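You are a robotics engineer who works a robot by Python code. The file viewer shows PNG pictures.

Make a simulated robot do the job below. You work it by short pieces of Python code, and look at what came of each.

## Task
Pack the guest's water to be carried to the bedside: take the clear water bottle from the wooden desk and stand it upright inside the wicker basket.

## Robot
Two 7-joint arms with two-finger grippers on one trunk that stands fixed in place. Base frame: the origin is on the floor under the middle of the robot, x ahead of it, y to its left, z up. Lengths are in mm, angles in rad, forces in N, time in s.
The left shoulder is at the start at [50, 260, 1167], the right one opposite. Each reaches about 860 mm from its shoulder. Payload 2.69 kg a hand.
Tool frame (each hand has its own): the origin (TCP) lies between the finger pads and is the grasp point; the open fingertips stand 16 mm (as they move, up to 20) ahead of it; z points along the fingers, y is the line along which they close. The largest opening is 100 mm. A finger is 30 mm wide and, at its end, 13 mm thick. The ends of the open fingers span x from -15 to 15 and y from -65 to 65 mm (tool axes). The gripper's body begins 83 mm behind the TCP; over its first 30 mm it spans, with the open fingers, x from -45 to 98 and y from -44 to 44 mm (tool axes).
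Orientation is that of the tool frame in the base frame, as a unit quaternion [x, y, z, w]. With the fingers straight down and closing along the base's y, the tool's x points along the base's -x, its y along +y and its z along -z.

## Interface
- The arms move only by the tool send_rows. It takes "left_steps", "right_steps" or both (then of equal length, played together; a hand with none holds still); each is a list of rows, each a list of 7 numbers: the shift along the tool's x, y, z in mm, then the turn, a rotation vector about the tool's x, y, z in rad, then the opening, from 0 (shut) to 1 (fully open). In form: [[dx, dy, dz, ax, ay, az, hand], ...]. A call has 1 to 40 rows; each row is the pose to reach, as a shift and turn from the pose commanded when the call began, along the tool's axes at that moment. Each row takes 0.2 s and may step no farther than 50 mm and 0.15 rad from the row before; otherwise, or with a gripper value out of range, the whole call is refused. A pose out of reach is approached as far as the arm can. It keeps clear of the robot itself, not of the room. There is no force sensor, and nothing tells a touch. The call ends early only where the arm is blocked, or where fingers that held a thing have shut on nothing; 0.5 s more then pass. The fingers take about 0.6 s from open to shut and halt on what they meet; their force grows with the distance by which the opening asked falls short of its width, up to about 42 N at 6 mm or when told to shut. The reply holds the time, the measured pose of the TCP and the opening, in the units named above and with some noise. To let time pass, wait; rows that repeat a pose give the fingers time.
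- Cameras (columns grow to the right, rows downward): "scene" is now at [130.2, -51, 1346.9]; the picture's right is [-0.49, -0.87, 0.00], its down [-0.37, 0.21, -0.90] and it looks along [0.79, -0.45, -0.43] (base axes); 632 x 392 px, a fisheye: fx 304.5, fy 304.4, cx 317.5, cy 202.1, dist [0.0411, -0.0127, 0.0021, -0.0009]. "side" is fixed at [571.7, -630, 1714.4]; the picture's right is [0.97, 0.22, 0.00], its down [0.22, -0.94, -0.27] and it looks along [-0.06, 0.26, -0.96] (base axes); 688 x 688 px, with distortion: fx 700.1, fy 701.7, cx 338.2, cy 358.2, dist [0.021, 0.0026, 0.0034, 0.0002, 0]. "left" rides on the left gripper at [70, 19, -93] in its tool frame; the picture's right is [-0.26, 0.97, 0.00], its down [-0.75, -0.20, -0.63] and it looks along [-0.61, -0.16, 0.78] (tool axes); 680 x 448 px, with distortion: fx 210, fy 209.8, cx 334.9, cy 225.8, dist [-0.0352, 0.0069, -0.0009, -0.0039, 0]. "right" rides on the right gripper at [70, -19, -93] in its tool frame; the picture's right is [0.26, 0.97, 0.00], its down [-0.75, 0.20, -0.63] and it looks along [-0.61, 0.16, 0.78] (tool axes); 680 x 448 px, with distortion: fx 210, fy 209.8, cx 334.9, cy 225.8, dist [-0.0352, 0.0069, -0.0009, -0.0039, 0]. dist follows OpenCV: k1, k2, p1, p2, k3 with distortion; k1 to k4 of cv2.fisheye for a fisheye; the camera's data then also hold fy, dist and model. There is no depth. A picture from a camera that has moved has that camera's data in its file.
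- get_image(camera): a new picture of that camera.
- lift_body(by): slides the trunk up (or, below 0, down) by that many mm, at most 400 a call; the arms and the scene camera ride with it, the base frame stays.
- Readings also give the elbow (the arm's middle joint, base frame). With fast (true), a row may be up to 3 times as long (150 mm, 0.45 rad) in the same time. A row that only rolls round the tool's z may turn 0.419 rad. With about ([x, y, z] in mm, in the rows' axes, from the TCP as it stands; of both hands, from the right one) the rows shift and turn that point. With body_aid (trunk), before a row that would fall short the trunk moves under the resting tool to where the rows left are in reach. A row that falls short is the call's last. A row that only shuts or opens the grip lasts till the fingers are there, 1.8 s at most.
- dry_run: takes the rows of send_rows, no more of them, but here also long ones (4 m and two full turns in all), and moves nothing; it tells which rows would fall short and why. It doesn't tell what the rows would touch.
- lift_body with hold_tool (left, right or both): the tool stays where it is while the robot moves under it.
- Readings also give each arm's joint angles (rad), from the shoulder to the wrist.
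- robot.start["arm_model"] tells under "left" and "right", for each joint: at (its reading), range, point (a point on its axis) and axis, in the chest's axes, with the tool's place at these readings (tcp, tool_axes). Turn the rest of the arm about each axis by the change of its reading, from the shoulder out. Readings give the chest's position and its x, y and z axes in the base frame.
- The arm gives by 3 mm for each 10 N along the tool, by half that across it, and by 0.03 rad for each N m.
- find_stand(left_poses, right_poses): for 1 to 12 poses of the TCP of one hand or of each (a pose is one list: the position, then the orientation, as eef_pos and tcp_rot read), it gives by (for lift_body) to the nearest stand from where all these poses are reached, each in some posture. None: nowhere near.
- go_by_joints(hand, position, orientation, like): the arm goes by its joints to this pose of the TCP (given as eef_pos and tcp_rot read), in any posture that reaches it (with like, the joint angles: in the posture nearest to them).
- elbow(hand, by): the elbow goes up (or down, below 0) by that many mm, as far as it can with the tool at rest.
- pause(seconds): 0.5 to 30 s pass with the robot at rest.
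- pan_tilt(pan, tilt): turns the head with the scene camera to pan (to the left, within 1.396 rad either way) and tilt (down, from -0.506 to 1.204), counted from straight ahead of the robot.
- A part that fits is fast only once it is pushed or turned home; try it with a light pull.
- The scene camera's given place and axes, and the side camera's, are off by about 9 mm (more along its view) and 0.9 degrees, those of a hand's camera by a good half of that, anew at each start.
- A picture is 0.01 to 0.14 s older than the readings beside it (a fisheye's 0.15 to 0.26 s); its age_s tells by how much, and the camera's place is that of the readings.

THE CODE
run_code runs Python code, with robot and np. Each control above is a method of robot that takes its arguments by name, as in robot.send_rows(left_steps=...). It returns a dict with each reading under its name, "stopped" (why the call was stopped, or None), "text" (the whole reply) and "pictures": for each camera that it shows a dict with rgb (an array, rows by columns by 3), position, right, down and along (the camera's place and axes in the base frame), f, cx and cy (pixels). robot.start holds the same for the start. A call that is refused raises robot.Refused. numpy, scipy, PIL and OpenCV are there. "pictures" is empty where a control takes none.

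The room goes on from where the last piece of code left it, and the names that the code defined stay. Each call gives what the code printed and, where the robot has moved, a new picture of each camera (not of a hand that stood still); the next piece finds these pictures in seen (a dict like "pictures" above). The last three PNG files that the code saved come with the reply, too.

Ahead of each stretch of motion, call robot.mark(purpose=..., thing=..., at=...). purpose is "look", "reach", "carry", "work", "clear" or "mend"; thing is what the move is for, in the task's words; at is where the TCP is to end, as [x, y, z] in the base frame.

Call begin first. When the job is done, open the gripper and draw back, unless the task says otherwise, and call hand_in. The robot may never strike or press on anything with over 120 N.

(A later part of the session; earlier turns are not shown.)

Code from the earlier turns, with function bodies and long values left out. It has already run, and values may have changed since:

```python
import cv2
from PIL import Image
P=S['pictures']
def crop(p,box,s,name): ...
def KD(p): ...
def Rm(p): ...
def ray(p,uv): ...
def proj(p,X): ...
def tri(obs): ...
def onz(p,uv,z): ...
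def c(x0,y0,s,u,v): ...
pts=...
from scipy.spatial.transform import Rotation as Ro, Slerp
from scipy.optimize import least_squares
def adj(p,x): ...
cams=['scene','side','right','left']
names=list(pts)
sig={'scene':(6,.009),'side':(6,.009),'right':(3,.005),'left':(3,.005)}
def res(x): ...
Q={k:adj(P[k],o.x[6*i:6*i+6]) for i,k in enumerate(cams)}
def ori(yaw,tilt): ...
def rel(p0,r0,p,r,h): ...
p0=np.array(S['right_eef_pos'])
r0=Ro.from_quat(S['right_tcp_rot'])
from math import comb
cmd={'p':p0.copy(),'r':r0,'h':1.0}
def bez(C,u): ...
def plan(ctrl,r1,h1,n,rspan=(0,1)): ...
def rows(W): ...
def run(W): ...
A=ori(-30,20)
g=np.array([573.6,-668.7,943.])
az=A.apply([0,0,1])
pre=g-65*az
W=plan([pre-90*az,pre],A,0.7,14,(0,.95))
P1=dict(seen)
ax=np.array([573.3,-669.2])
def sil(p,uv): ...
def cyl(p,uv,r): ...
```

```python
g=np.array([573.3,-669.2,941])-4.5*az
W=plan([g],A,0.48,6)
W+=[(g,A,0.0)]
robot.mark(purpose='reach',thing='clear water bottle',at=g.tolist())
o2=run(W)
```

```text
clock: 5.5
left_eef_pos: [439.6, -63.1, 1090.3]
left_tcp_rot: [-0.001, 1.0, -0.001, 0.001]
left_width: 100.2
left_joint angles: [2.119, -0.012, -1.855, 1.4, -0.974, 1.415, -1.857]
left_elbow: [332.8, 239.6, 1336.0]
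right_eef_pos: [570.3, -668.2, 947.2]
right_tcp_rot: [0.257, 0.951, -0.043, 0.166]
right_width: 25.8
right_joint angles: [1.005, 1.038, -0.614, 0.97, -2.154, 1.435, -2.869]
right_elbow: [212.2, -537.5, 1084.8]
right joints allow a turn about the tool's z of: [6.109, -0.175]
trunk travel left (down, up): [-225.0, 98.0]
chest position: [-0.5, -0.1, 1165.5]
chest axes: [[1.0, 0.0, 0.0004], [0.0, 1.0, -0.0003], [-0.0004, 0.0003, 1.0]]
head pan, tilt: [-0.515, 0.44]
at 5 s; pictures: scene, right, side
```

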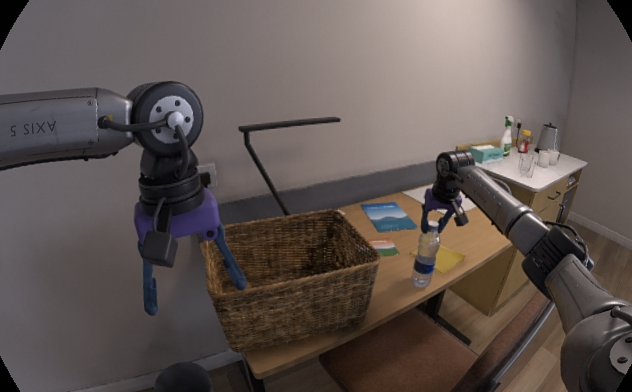

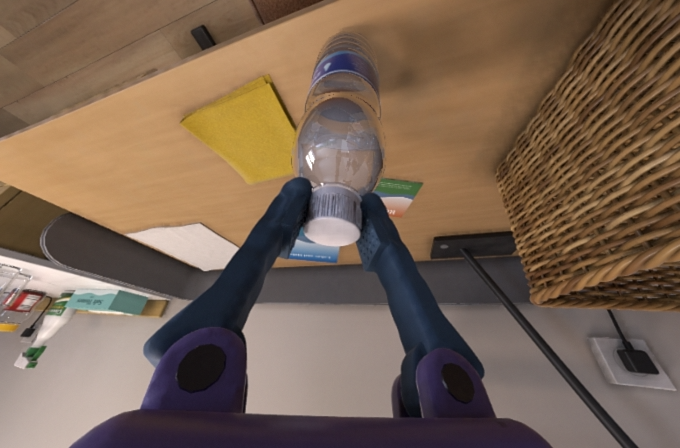

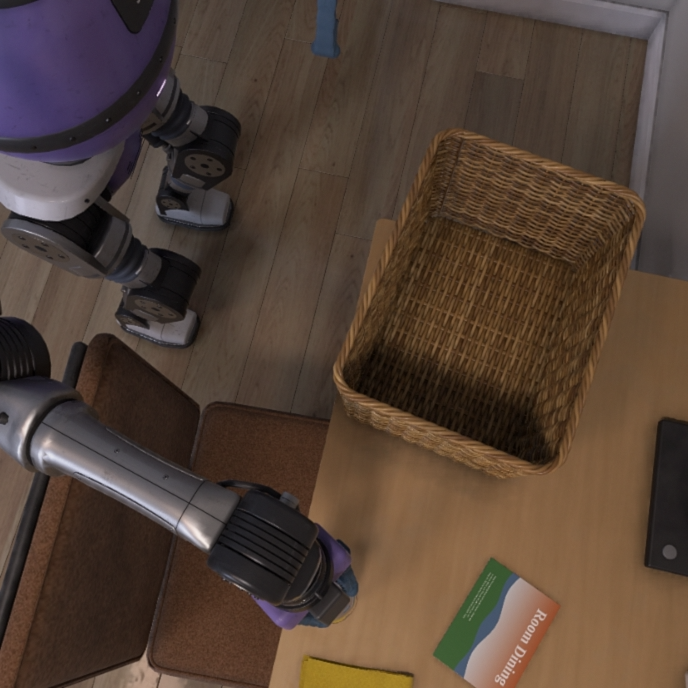

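```python
P2=dict(seen)
crop(P2['right'],(260,20,420,280),4,'a.png')
crop(P2['scene'],(395,185,475,295),8,'b.png')
rim=np.array([[530.7,-444,945],[782.7,-485,945],[837.8,-138,945],[591,-97.7,945]])
rimpts=np.concatenate([np.linspace(rim[i],rim[(i+1)%4],100) for i in range(4)])
B=ori(-15,20); bz=B.apply([0,0,1])
tgt=np.array([676,-305,990.])
ctrl=[[g[0],g[1],1200],[g[0],g[1]+10,1250],[640,-450,1250],[tgt[0],tgt[1],1270],[tgt[0],tgt[1],1220],tgt]
W=plan(ctrl,B,0.0,32,(.15,.75))
for p,r,h in W:
    dh=np.maximum(np.linalg.norm(rimpts[:,:2]-p[:2],axis=1)-31-8,0); dz=max(p[2]-203-948,0)
    print(p.round(),np.hypot(dh,dz).min().round())
print(robot.dry_run(right_steps=rows(W))['text'])
```

```text
[ 572. -668.  947.] 176.0
[ 572. -668.  953.] 176.0
[ 572. -668.  962.] 176.0
[ 572. -668.  975.] 176.0
[ 572. -668.  991.] 176.0
[ 572. -668. 1011.] 175.0
[ 572. -667. 1034.] 174.0
[ 573. -665. 1060.] 172.0
[ 574. -661. 1088.] 169.0
[ 576. -655. 1118.] 162.0
[ 579. -643. 1148.] 150.0
[ 584. -624. 1177.] 133.0
[ 592. -598. 1200.] 115.0
[ 601. -567. 1218.] 97.0
[ 612. -532. 1229.] 86.0
[ 622. -496. 1236.] 85.0
[ 633. -459. 1239.] 88.0
[ 643. -423. 1237.] 86.0
[ 653. -388. 1230.] 87.0
[ 662. -356. 1216.] 94.0
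[ 669. -332. 1192.] 88.0
[ 673. -318. 1162.] 80.0
[ 674. -311. 1133.] 80.0
[ 675. -308. 1104.] 80.0
[ 676. -306. 1079.] 80.0
[ 676. -305. 1056.] 80.0
[ 676. -305. 1036.] 80.0
[ 676. -305. 1020.] 80.0
[ 676. -305. 1007.] 80.0
[ 676. -305.  998.] 80.0
[ 676. -305.  992.] 80.0
[ 676. -305.  990.] 80.0
every row is in reach
at 5 s; pictures: scene, side, a.png, b.png
```

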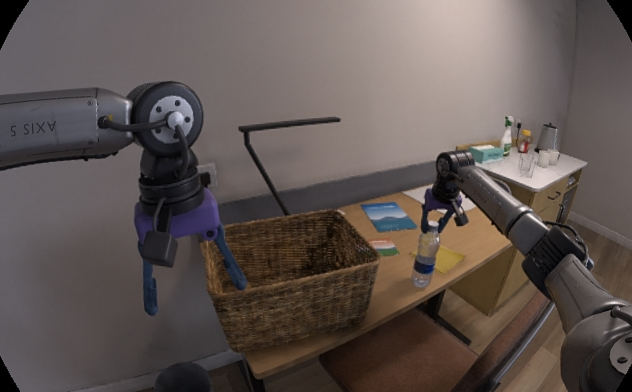

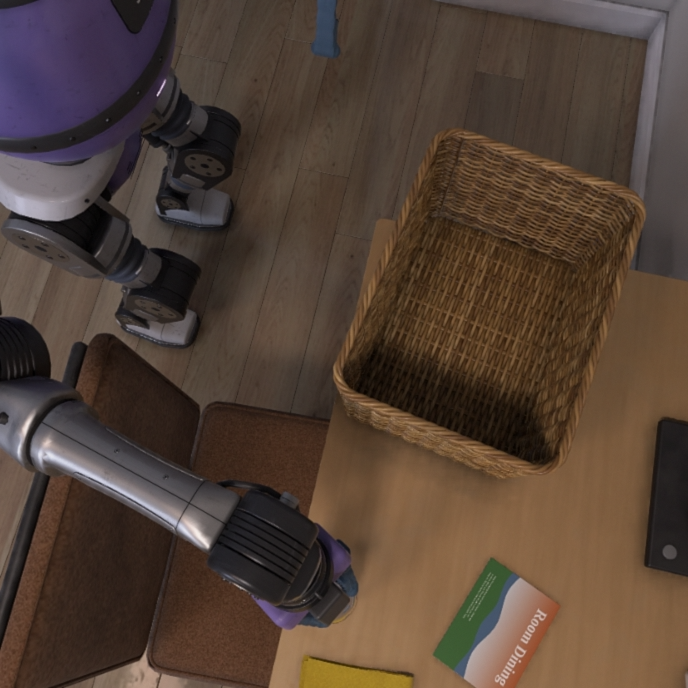

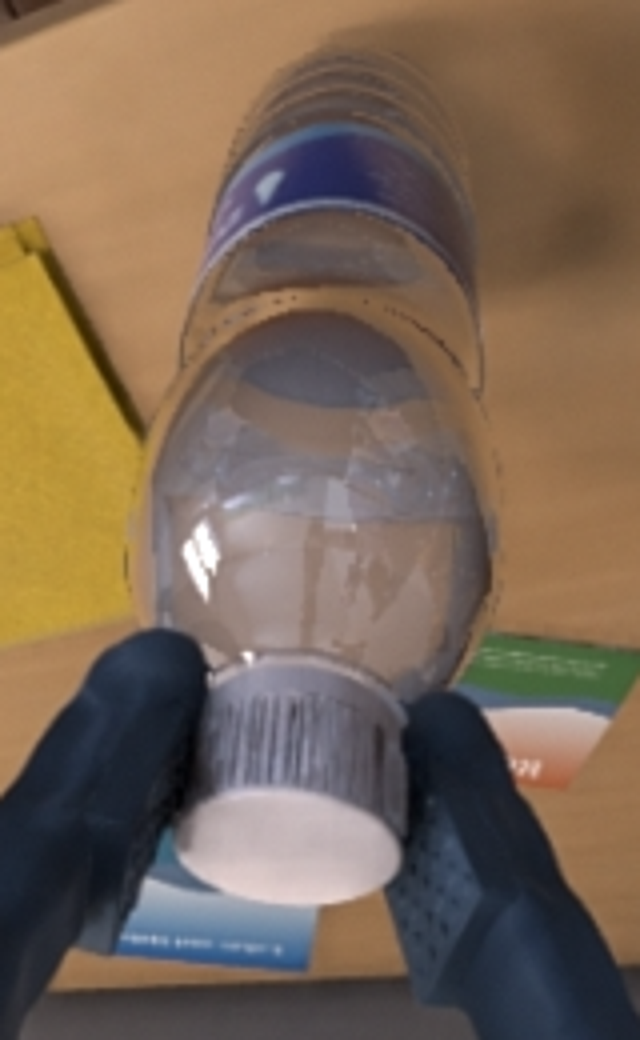

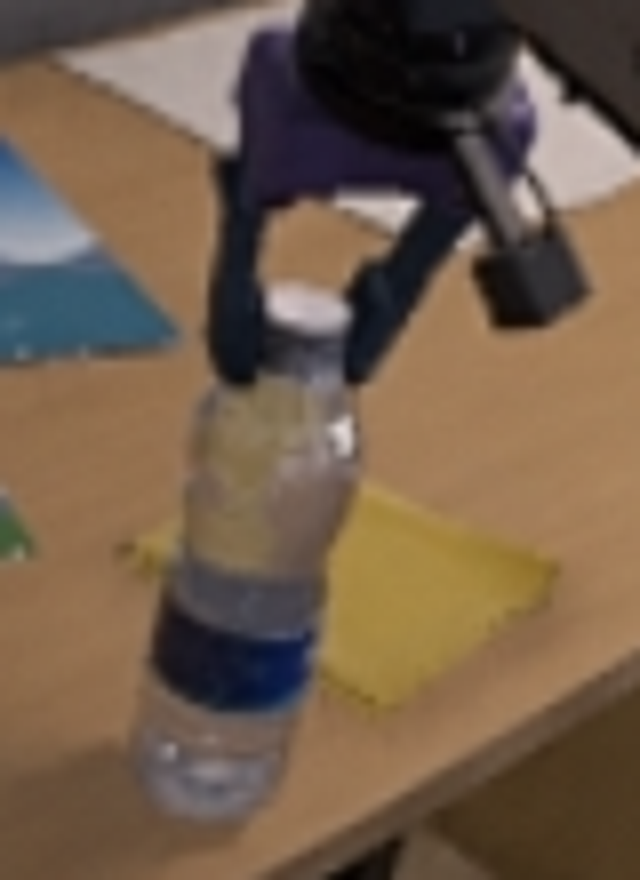

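```python
ctrl=[[g[0],g[1],1170],[g[0],g[1]+10,1225],[640,-450,1225],[tgt[0],tgt[1],1245],[tgt[0],tgt[1],1200],tgt]
W=plan(ctrl,B,0.0,30,(.15,.75))
print(min(np.hypot(np.maximum(np.linalg.norm(rimpts[:,:2]-p[:2],axis=1)-39,0),max(p[2]-203-948,0)).min() for p,r,h in W))
d=robot.dry_run(right_steps=rows(W))['text']; print(d); assert d.startswith('every row')
robot.mark(purpose='carry',thing='clear water bottle',at=[676,-305,953])
o3=run(W)
```

```text
60.856999832453084
every row is in reach
clock: 11.7
left_eef_pos: [440.3, -63.4, 1089.8]
left_tcp_rot: [-0.001, 1.0, -0.001, 0.001]
left_width: 100.2
left_joint angles: [2.119, -0.012, -1.857, 1.4, -0.974, 1.415, -1.857]
left_elbow: [332.8, 239.6, 1336.0]
right_eef_pos: [674.7, -305.5, 989.5]
right_tcp_rot: [0.129, 0.976, -0.024, 0.171]
right_width: 25.8
right_joint angles: [1.391, 0.609, -1.192, 1.21, -2.063, 1.527, -2.353]
right_elbow: [327.8, -438.6, 1125.9]
right joints allow a turn about the tool's z of: [5.76, -0.698]
trunk travel left (down, up): [-225.0, 98.0]
chest position: [0.3, -0.5, 1165.7]
chest axes: [[1.0, 0.0, -0.0005], [0.0, 1.0, 0.0002], [0.0005, -0.0002, 1.0]]
head pan, tilt: [-0.515, 0.44]
at 12 s; pictures: scene, right, side
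```

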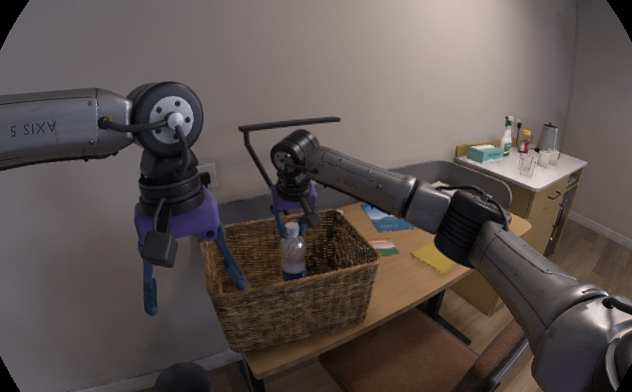

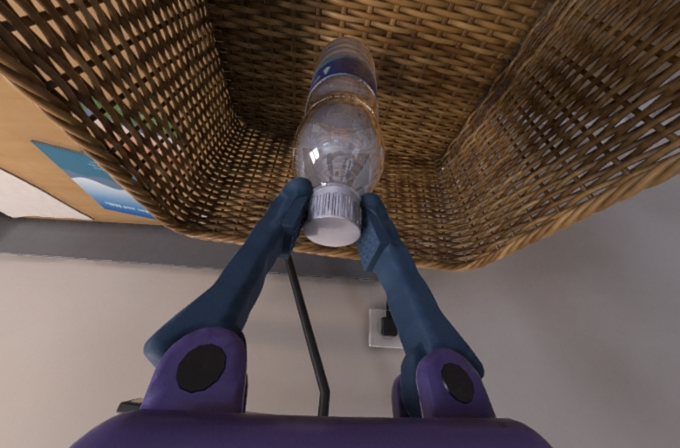

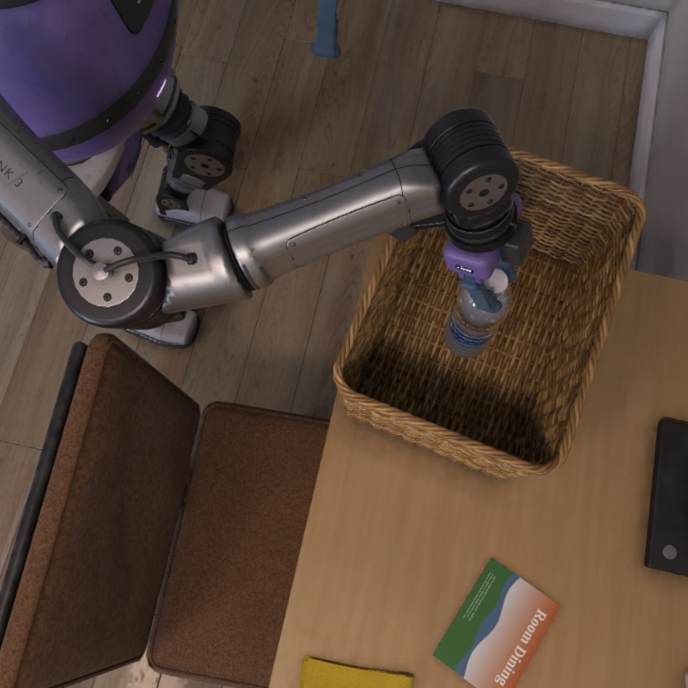

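```python
P3=dict(seen)
a=np.concatenate([P2['right']['rgb'][20:260,280:400],P3['right']['rgb'][20:260,280:400]],1)
Image.fromarray(a).resize((240*5,240*5),Image.BICUBIC).save('a.png')
def ortho(p,z,x0=560,x1=820,y0=-470,y1=-110,s=2):
    xs=np.arange(x0,x1,1/s);ys=np.arange(y1,y0,-1/s);X,Y=np.meshgrid(xs,ys)
    uv=proj(p,np.stack([X.ravel(),Y.ravel(),np.full(X.size,z)],1)).reshape(X.shape+(2,)).astype(np.float32)
    return cv2.remap(p['rgb'],uv[...,0],uv[...,1],cv2.INTER_CUBIC)
Image.fromarray(np.clip(np.concatenate([ortho(Q['side'],752),ortho(P3['right'],752)],1)*1.7,0,255).astype(np.uint8)).save('b.png')
crop(P3['side'],(430,250,530,370),8,'c.png')
cx=np.array(o3['right_eef_pos'])+[3,-.5,0]
print((proj(Q['side'],[[cx[0],cx[1],994],[cx[0],cx[1],788]])-[430,250]+.5)*8)
```

```text
[[526.735 251.022]
 [268.873 698.954]]
at 12 s; pictures: a.png, b.png, c.png
```

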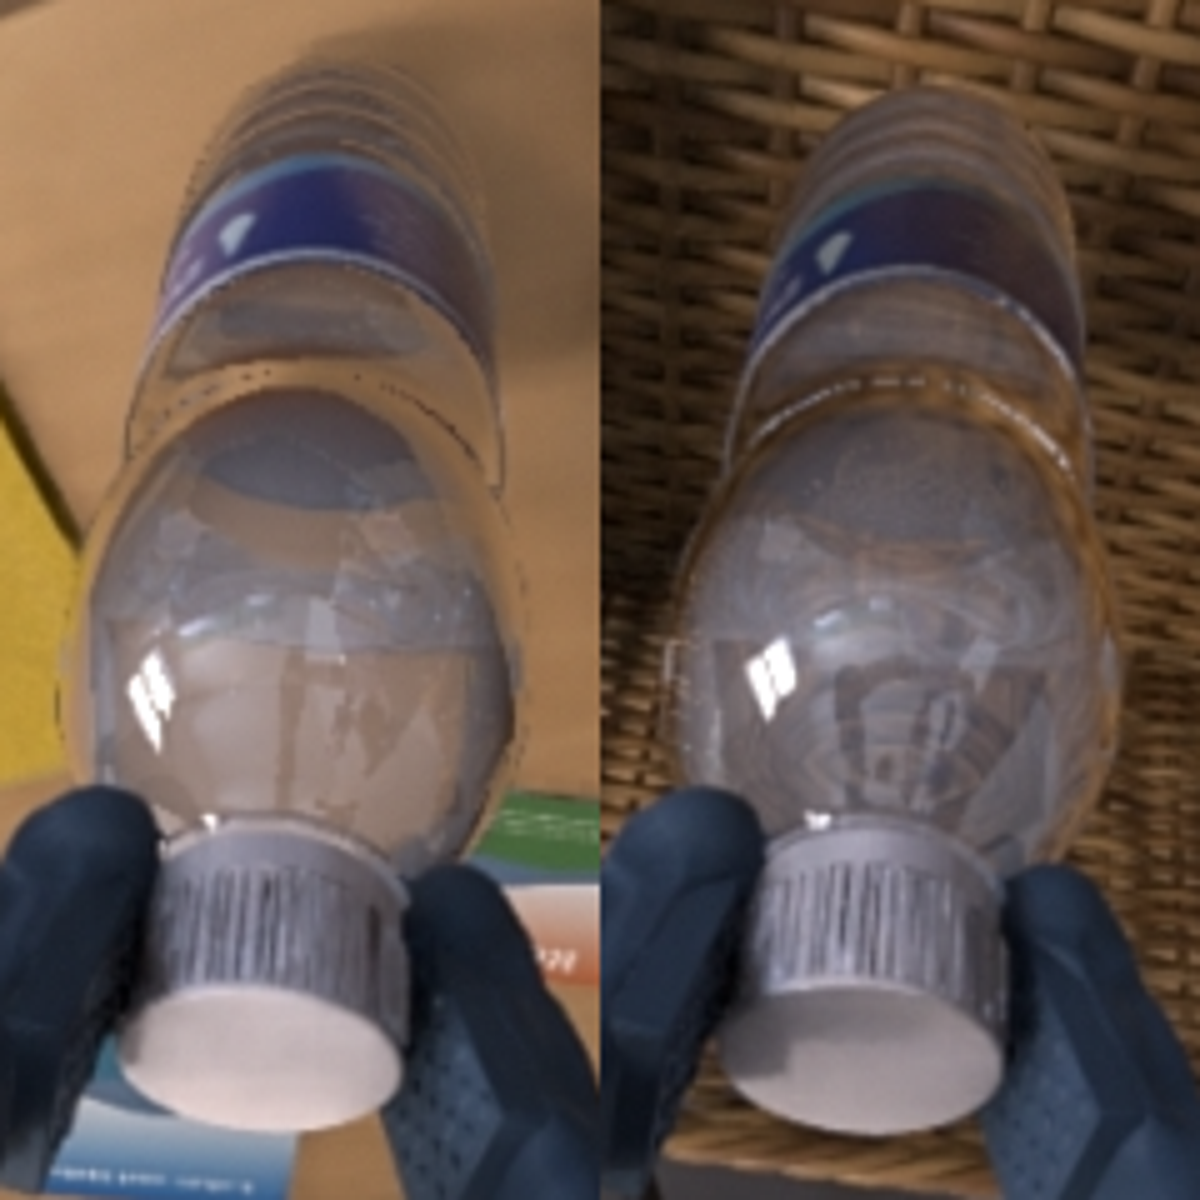

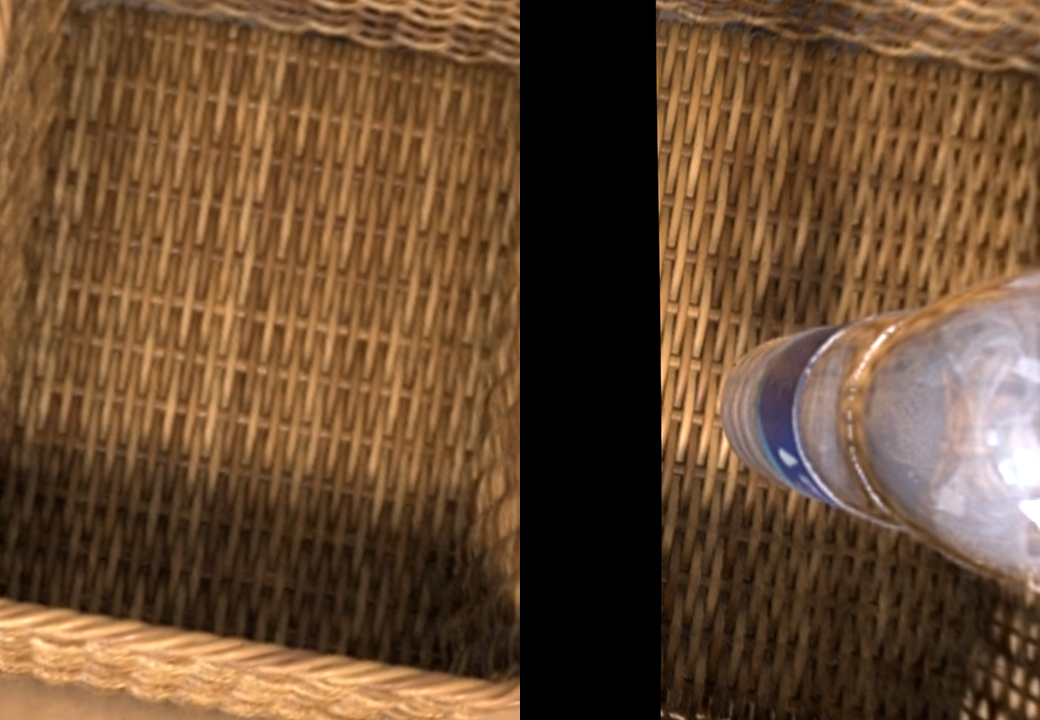

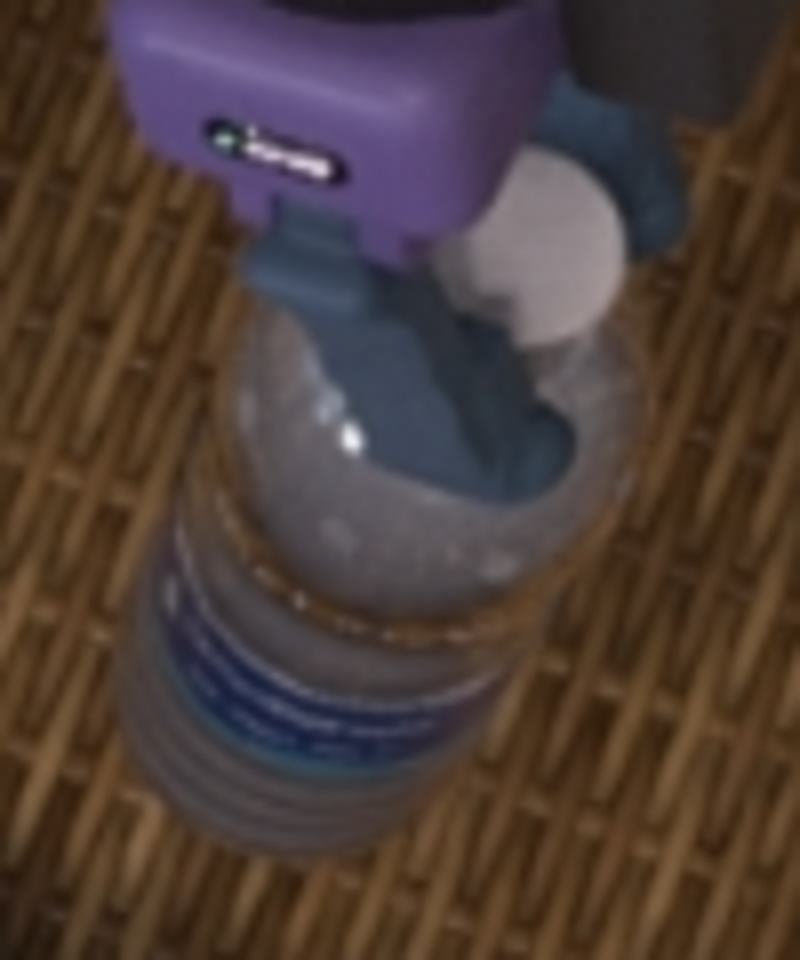

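```python
def hp(im):
    g_=np.log(cv2.cvtColor(im,cv2.COLOR_RGB2GRAY).astype(np.float32)+8); return cv2.GaussianBlur(g_,(0,0),1.2)-cv2.GaussianBlur(g_,(0,0),8)
Oa=hp(ortho(Q['side'],752));Ob=hp(ortho(P3['right'],752))
fl=[]
for (u,v) in [(185,80),(185,170),(185,260),(270,100),(270,190),(270,270),(360,110),(360,200),(450,130),(450,210),(185,520),(185,620),(270,560),(270,650),(360,600)]:
    T=Ob[v-36:v+36,u-36:u+36]; m=16
    r=cv2.matchTemplate(Oa[v-36-m:v+36+m,u-36-m:u+36+m],T,cv2.TM_CCOEFF_NORMED)
    _,mx,_,l=cv2.minMaxLoc(r); du,dv=l[0]-m,l[1]-m
    ua=proj(Q['side'],[560+(u+du)/2,-110-(v+dv)/2,752])[0]; ub=proj(P3['right'],[560+u/2,-110-v/2,752])[0]
    print((u,v),round(mx,2),du,dv,tri([(Q['side'],ua),(P3['right'],ub)])); fl.append((mx,ua,ub))
Image.fromarray(np.concatenate([ortho(q,745,520,880,-800,-560,2) for q in (Q['side'],P1['right'])],0)).save('a.png')
```

```text
(185, 80) 0.82 7 -9 (array([ 657.2, -139.4,  735.3]), [2.1, 2.1])
(185, 170) 0.85 6 -8 (array([ 654.3, -192.4,  750.4]), [2.3, 2.3])
(185, 260) 0.81 6 -9 (array([ 653.1, -239.6,  757.7]), [2.4, 2.4])
(270, 100) 0.85 6 -7 (array([ 698.7, -154.5,  744. ]), [1.7, 1.7])
(270, 190) 0.85 5 -7 (array([ 696.7, -202.7,  750.5]), [1.9, 1.9])
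(270, 270) 0.82 4 -7 (array([ 695.4, -244. ,  754.4]), [1.8, 1.8])
(360, 110) 0.78 5 -7 (array([ 742.8, -161.4,  747.9]), [1.7, 1.7])
(360, 200) 0.72 3 -5 (array([ 741. , -208.6,  751.5]), [1.3, 1.3])
(450, 130) 0.74 4 -6 (array([ 787.1, -172.6,  750. ]), [1.5, 1.5])
(450, 210) 0.76 3 -6 (array([ 785.9, -213.6,  752. ]), [1.5, 1.5])
(185, 520) 0.85 3 -12 (array([ 651.6, -367.2,  761.7]), [1.6, 1.6])
(185, 620) 0.56 2 -16 (array([ 651. , -415. ,  763.5]), [1.5, 1.5])
(270, 560) 0.74 1 -14 (array([ 692.6, -386.4,  762. ]), [1.7, 1.7])
(270, 650) 0.59 -1 -16 (array([ 691.9, -429.8,  762.8]), [1.2, 1.2])
(360, 600) 0.75 -2 -14 (array([ 736.2, -406. ,  761.4]), [1.4, 1.4])
at 12 s; pictures: a.png
```

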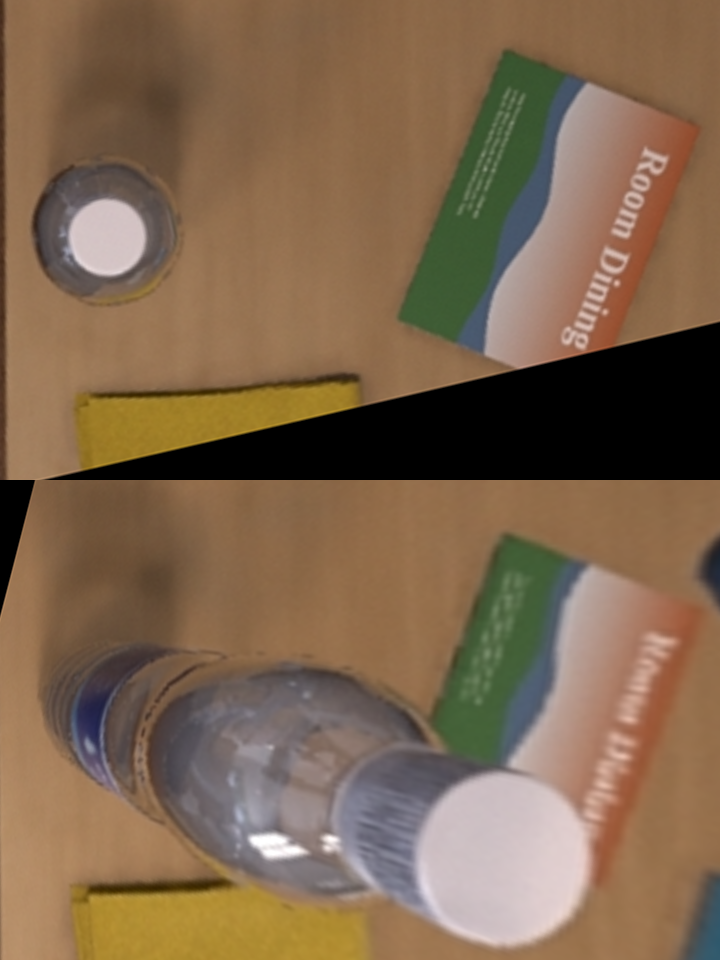

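```python
def adjc(p,x):
    R=Rm(p); return adj(p,np.r_[R@x[:3],R@x[3:]])
obs=[]
for n in names: obs.append((n,'desk' if n in('deskNL','cardG','cardG2','blueNR') else None,2 if n.startswith(('rim','desk')) else .7,[(a,P[a],b) for a,b in pts[n].items()]))
obs[0][3].extend([('right',P1['right'],c(280,25,6,326,915))])
def oo(q,u,v): return proj(q,[520+u/2,-560-v/2,745])[0]
for n,pl,a_,b_ in [('c1','desk',(506,48),(504,52)),('c2','desk',(699,126),(703,126)),('R','desk',(655,160),(660,163)),('D','desk',(622,247),(625,250)),('y',None,(76,394),(70,406))]:
    obs.append((n,pl,.7,[('side',P['side'],oo(Q['side'],*a_)),('right',P1['right'],oo(P1['right'],*b_))]))
for mx,ua,ub in fl:
    if mx>.7: obs.append(('f','floor',.5,[('side',P['side'],ua),('right',P3['right'],ub)]))
obs.append(('cap3',None,.7,[('side',P['side'],c(430,250,8,527,246)),('right',P3['right'],c(280,20,5,262,1060))]))
X0=np.array([tri([(p,uv) for _,p,uv in ob[3]])[0] for ob in obs])
def res2(x):
    r=[];E={k:x[6*i:6*i+6] for i,k in enumerate(cams)}
    for k in cams: r+=list(E[k][:3]/sig[k][0])+list(E[k][3:]/sig[k][1])
    for (n,pl,s,L),X in zip(obs,x[26:].reshape(-1,3)):
        for k,p,uv in L: r+=list((proj(adjc(p,E[k]),X)[0]-uv)/s)
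        if pl: r.append((X[2]-x[24+(pl=='floor')])/1.)
    return np.array(r)
o=least_squares(res2,np.r_[np.zeros(24),745,752,X0.ravel()],x_scale='jac',max_nfev=12)
Cv=np.linalg.inv(o.jac.T@o.jac)
print(o.cost,o.x[24:26],np.sqrt(Cv[24,24]+Cv[25,25]-2*Cv[24,25]));print(o.x[:24].reshape(4,6));print(o.x[26:29],o.x[-3:])
```

```text
19.864285566719815 [747.78  756.133] 2.3144522947303243
[[ 7.536  6.699  8.031 -0.003  0.002 -0.005]
 [-0.668 -3.726 -1.623  0.005  0.001 -0.003]
 [ 3.275 -0.34   2.22   0.004  0.002  0.01 ]
 [ 0.696  2.804 -1.033 -0.003  0.    -0.005]]
[ 571.303 -665.365  952.344] [ 674.45  -303.312  995.179]
at 12 s; pictures: none, as the robot has not moved
```

```python
B2=ori(-15,19); put=np.array([676,-305,952.5])
robot.mark(purpose='carry',thing='clear water bottle',at=put.tolist())
o4=run(plan([put],B2,0.0,7))
```

```text
clock: 13.3
left_eef_pos: [439.7, -63.2, 1090.3]
left_tcp_rot: [-0.001, 1.0, -0.001, 0.001]
left_width: 100.2
left_joint angles: [2.119, -0.012, -1.857, 1.4, -0.976, 1.415, -1.857]
left_elbow: [332.8, 239.6, 1336.0]
right_eef_pos: [674.7, -304.9, 955.2]
right_tcp_rot: [0.13, 0.978, -0.02, 0.165]
right_width: 25.8
right_joint angles: [1.34, 0.604, -1.208, 1.187, -2.07, 1.473, -2.353]
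right_elbow: [324.8, -431.6, 1111.0]
right joints allow a turn about the tool's z of: [5.76, -0.698]
trunk travel left (down, up): [-225.0, 98.0]
chest position: [-0.4, -0.3, 1165.9]
chest axes: [[1.0, 0.0, 0.0002], [0.0, 1.0, 0.0], [-0.0002, 0.0, 1.0]]
head pan, tilt: [-0.515, 0.44]
at 13 s; pictures: scene, right, side
```

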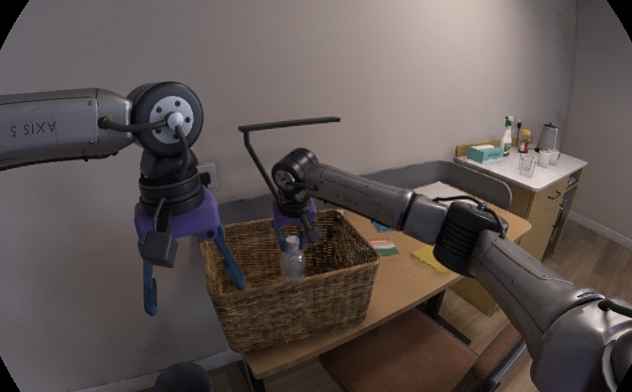

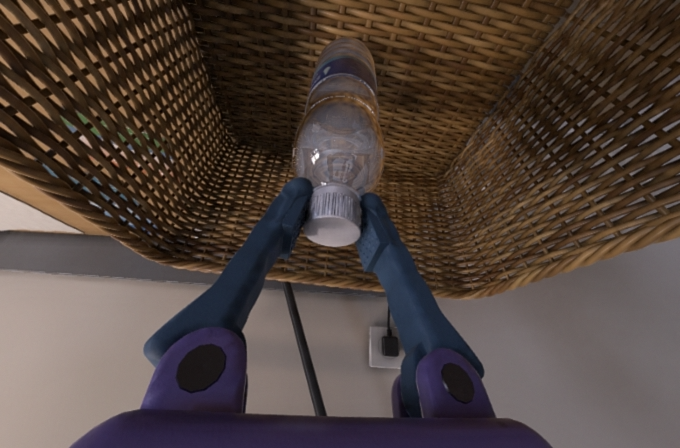

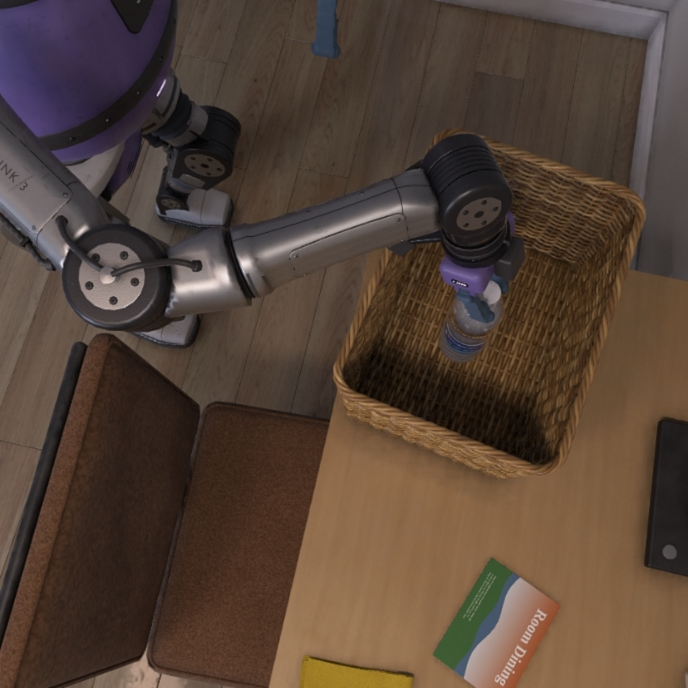

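```python
b2z=B2.apply([0,0,1]); end=np.array([585,-320,1120.])
W0=[(put,B2,h) for h in (0.22,0.34,0.5,0.65)]
cmd['h']=0.65
W=W0+plan([put-100*b2z,end],B2,1.0,11)
d=robot.dry_run(right_steps=rows(W))['text']; print(d); assert d.startswith('every row')
robot.mark(purpose='clear',thing='clear water bottle',at=end.tolist())
o5=run(W)
```

```text
every row is in reach
clock: 17.9
left_eef_pos: [439.9, -63.3, 1090.1]
left_tcp_rot: [-0.001, 1.0, -0.001, 0.001]
left_width: 100.2
left_joint angles: [2.119, -0.012, -1.857, 1.4, -0.974, 1.415, -1.857]
left_elbow: [332.8, 239.6, 1336.0]
right_eef_pos: [584.0, -319.3, 1119.4]
right_tcp_rot: [0.129, 0.977, -0.022, 0.166]
right_width: 97.3
right_joint angles: [1.555, 0.794, -1.101, 1.546, -1.887, 1.833, -2.241]
right_elbow: [294.2, -483.0, 1174.6]
right joints allow a turn about the tool's z of: [5.236, -0.698]
trunk travel left (down, up): [-225.0, 98.0]
chest position: [-0.2, -0.3, 1165.7]
chest axes: [[1.0, 0.0, 0.0], [0.0, 1.0, 0.0001], [0.0, -0.0001, 1.0]]
head pan, tilt: [-0.515, 0.44]
at 18 s; pictures: scene, right, side
```

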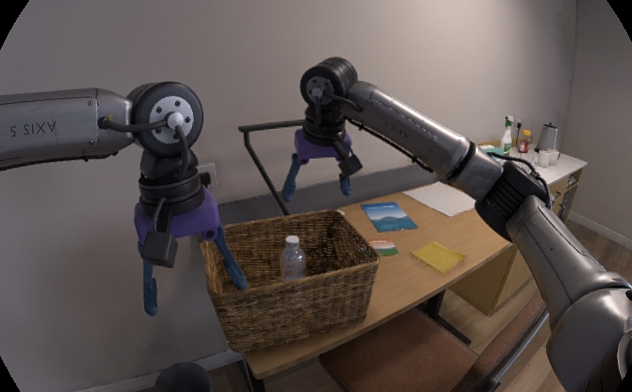

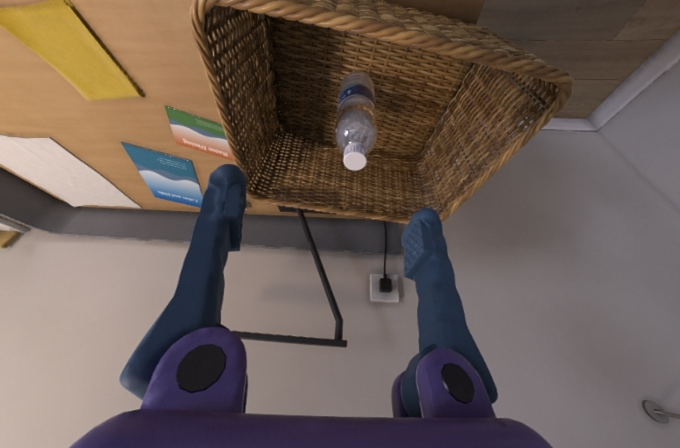

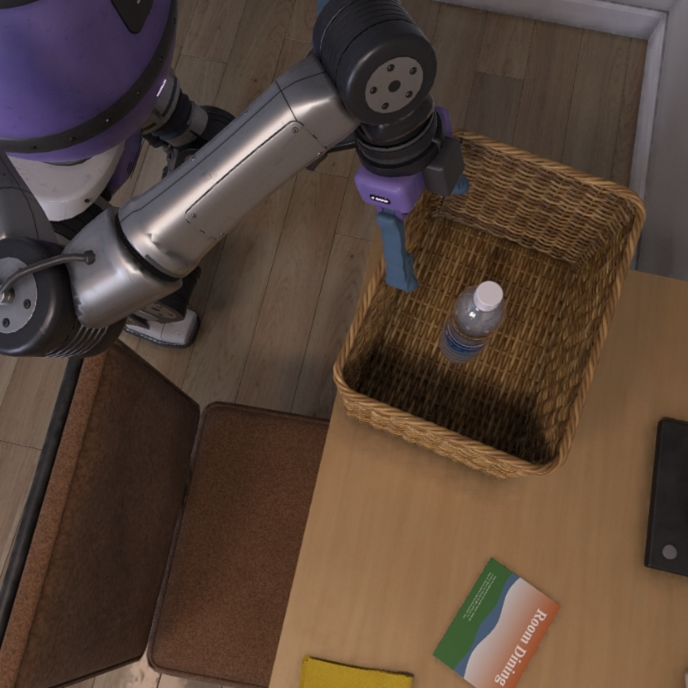

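```python
import time; time.sleep(2)
s5=robot.get_image(camera='side')['pictures']['side']
X,e=tri([(Q['side'],(489,292.5)),(seen['right'],(354.3,160.7)),(Q['scene'],(292,239))]); print(X,e)
im=cv2.resize(s5['rgb'][260:380,420:520],None,fx=8,fy=8,interpolation=cv2.INTER_CUBIC)
th=np.linspace(0,2*np.pi,30)
for r_,z_ in((15,X[2]),(29,X[2]-200)):
    for u,v in (proj(Q['side'],np.c_[X[0]+r_*np.cos(th),X[1]+r_*np.sin(th),np.full(30,z_)])-[420,260]+.5)*8: cv2.circle(im,(int(u),int(v)),2,(0,255,0),-1)
Image.fromarray(im).save('a.png')
```

```text
[ 678.5 -306.8  958.2] [1.0, 2.9, 2.2]
at 18 s; pictures: a.png
```

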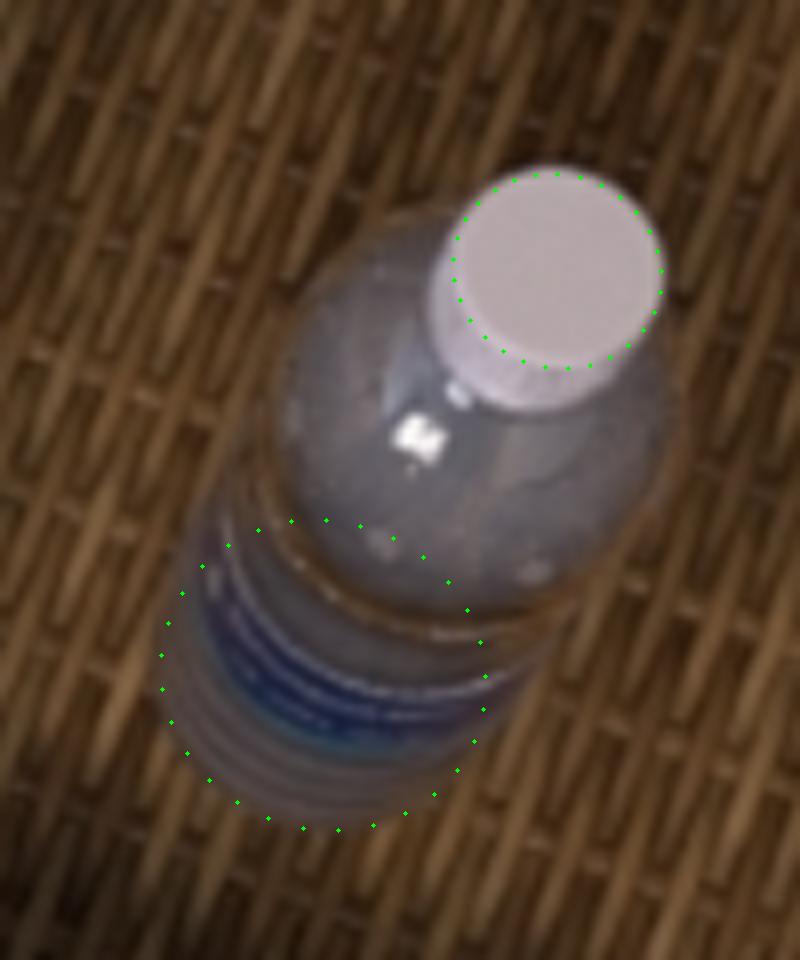

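Request:
hand_in()

```text
Handed in.
```

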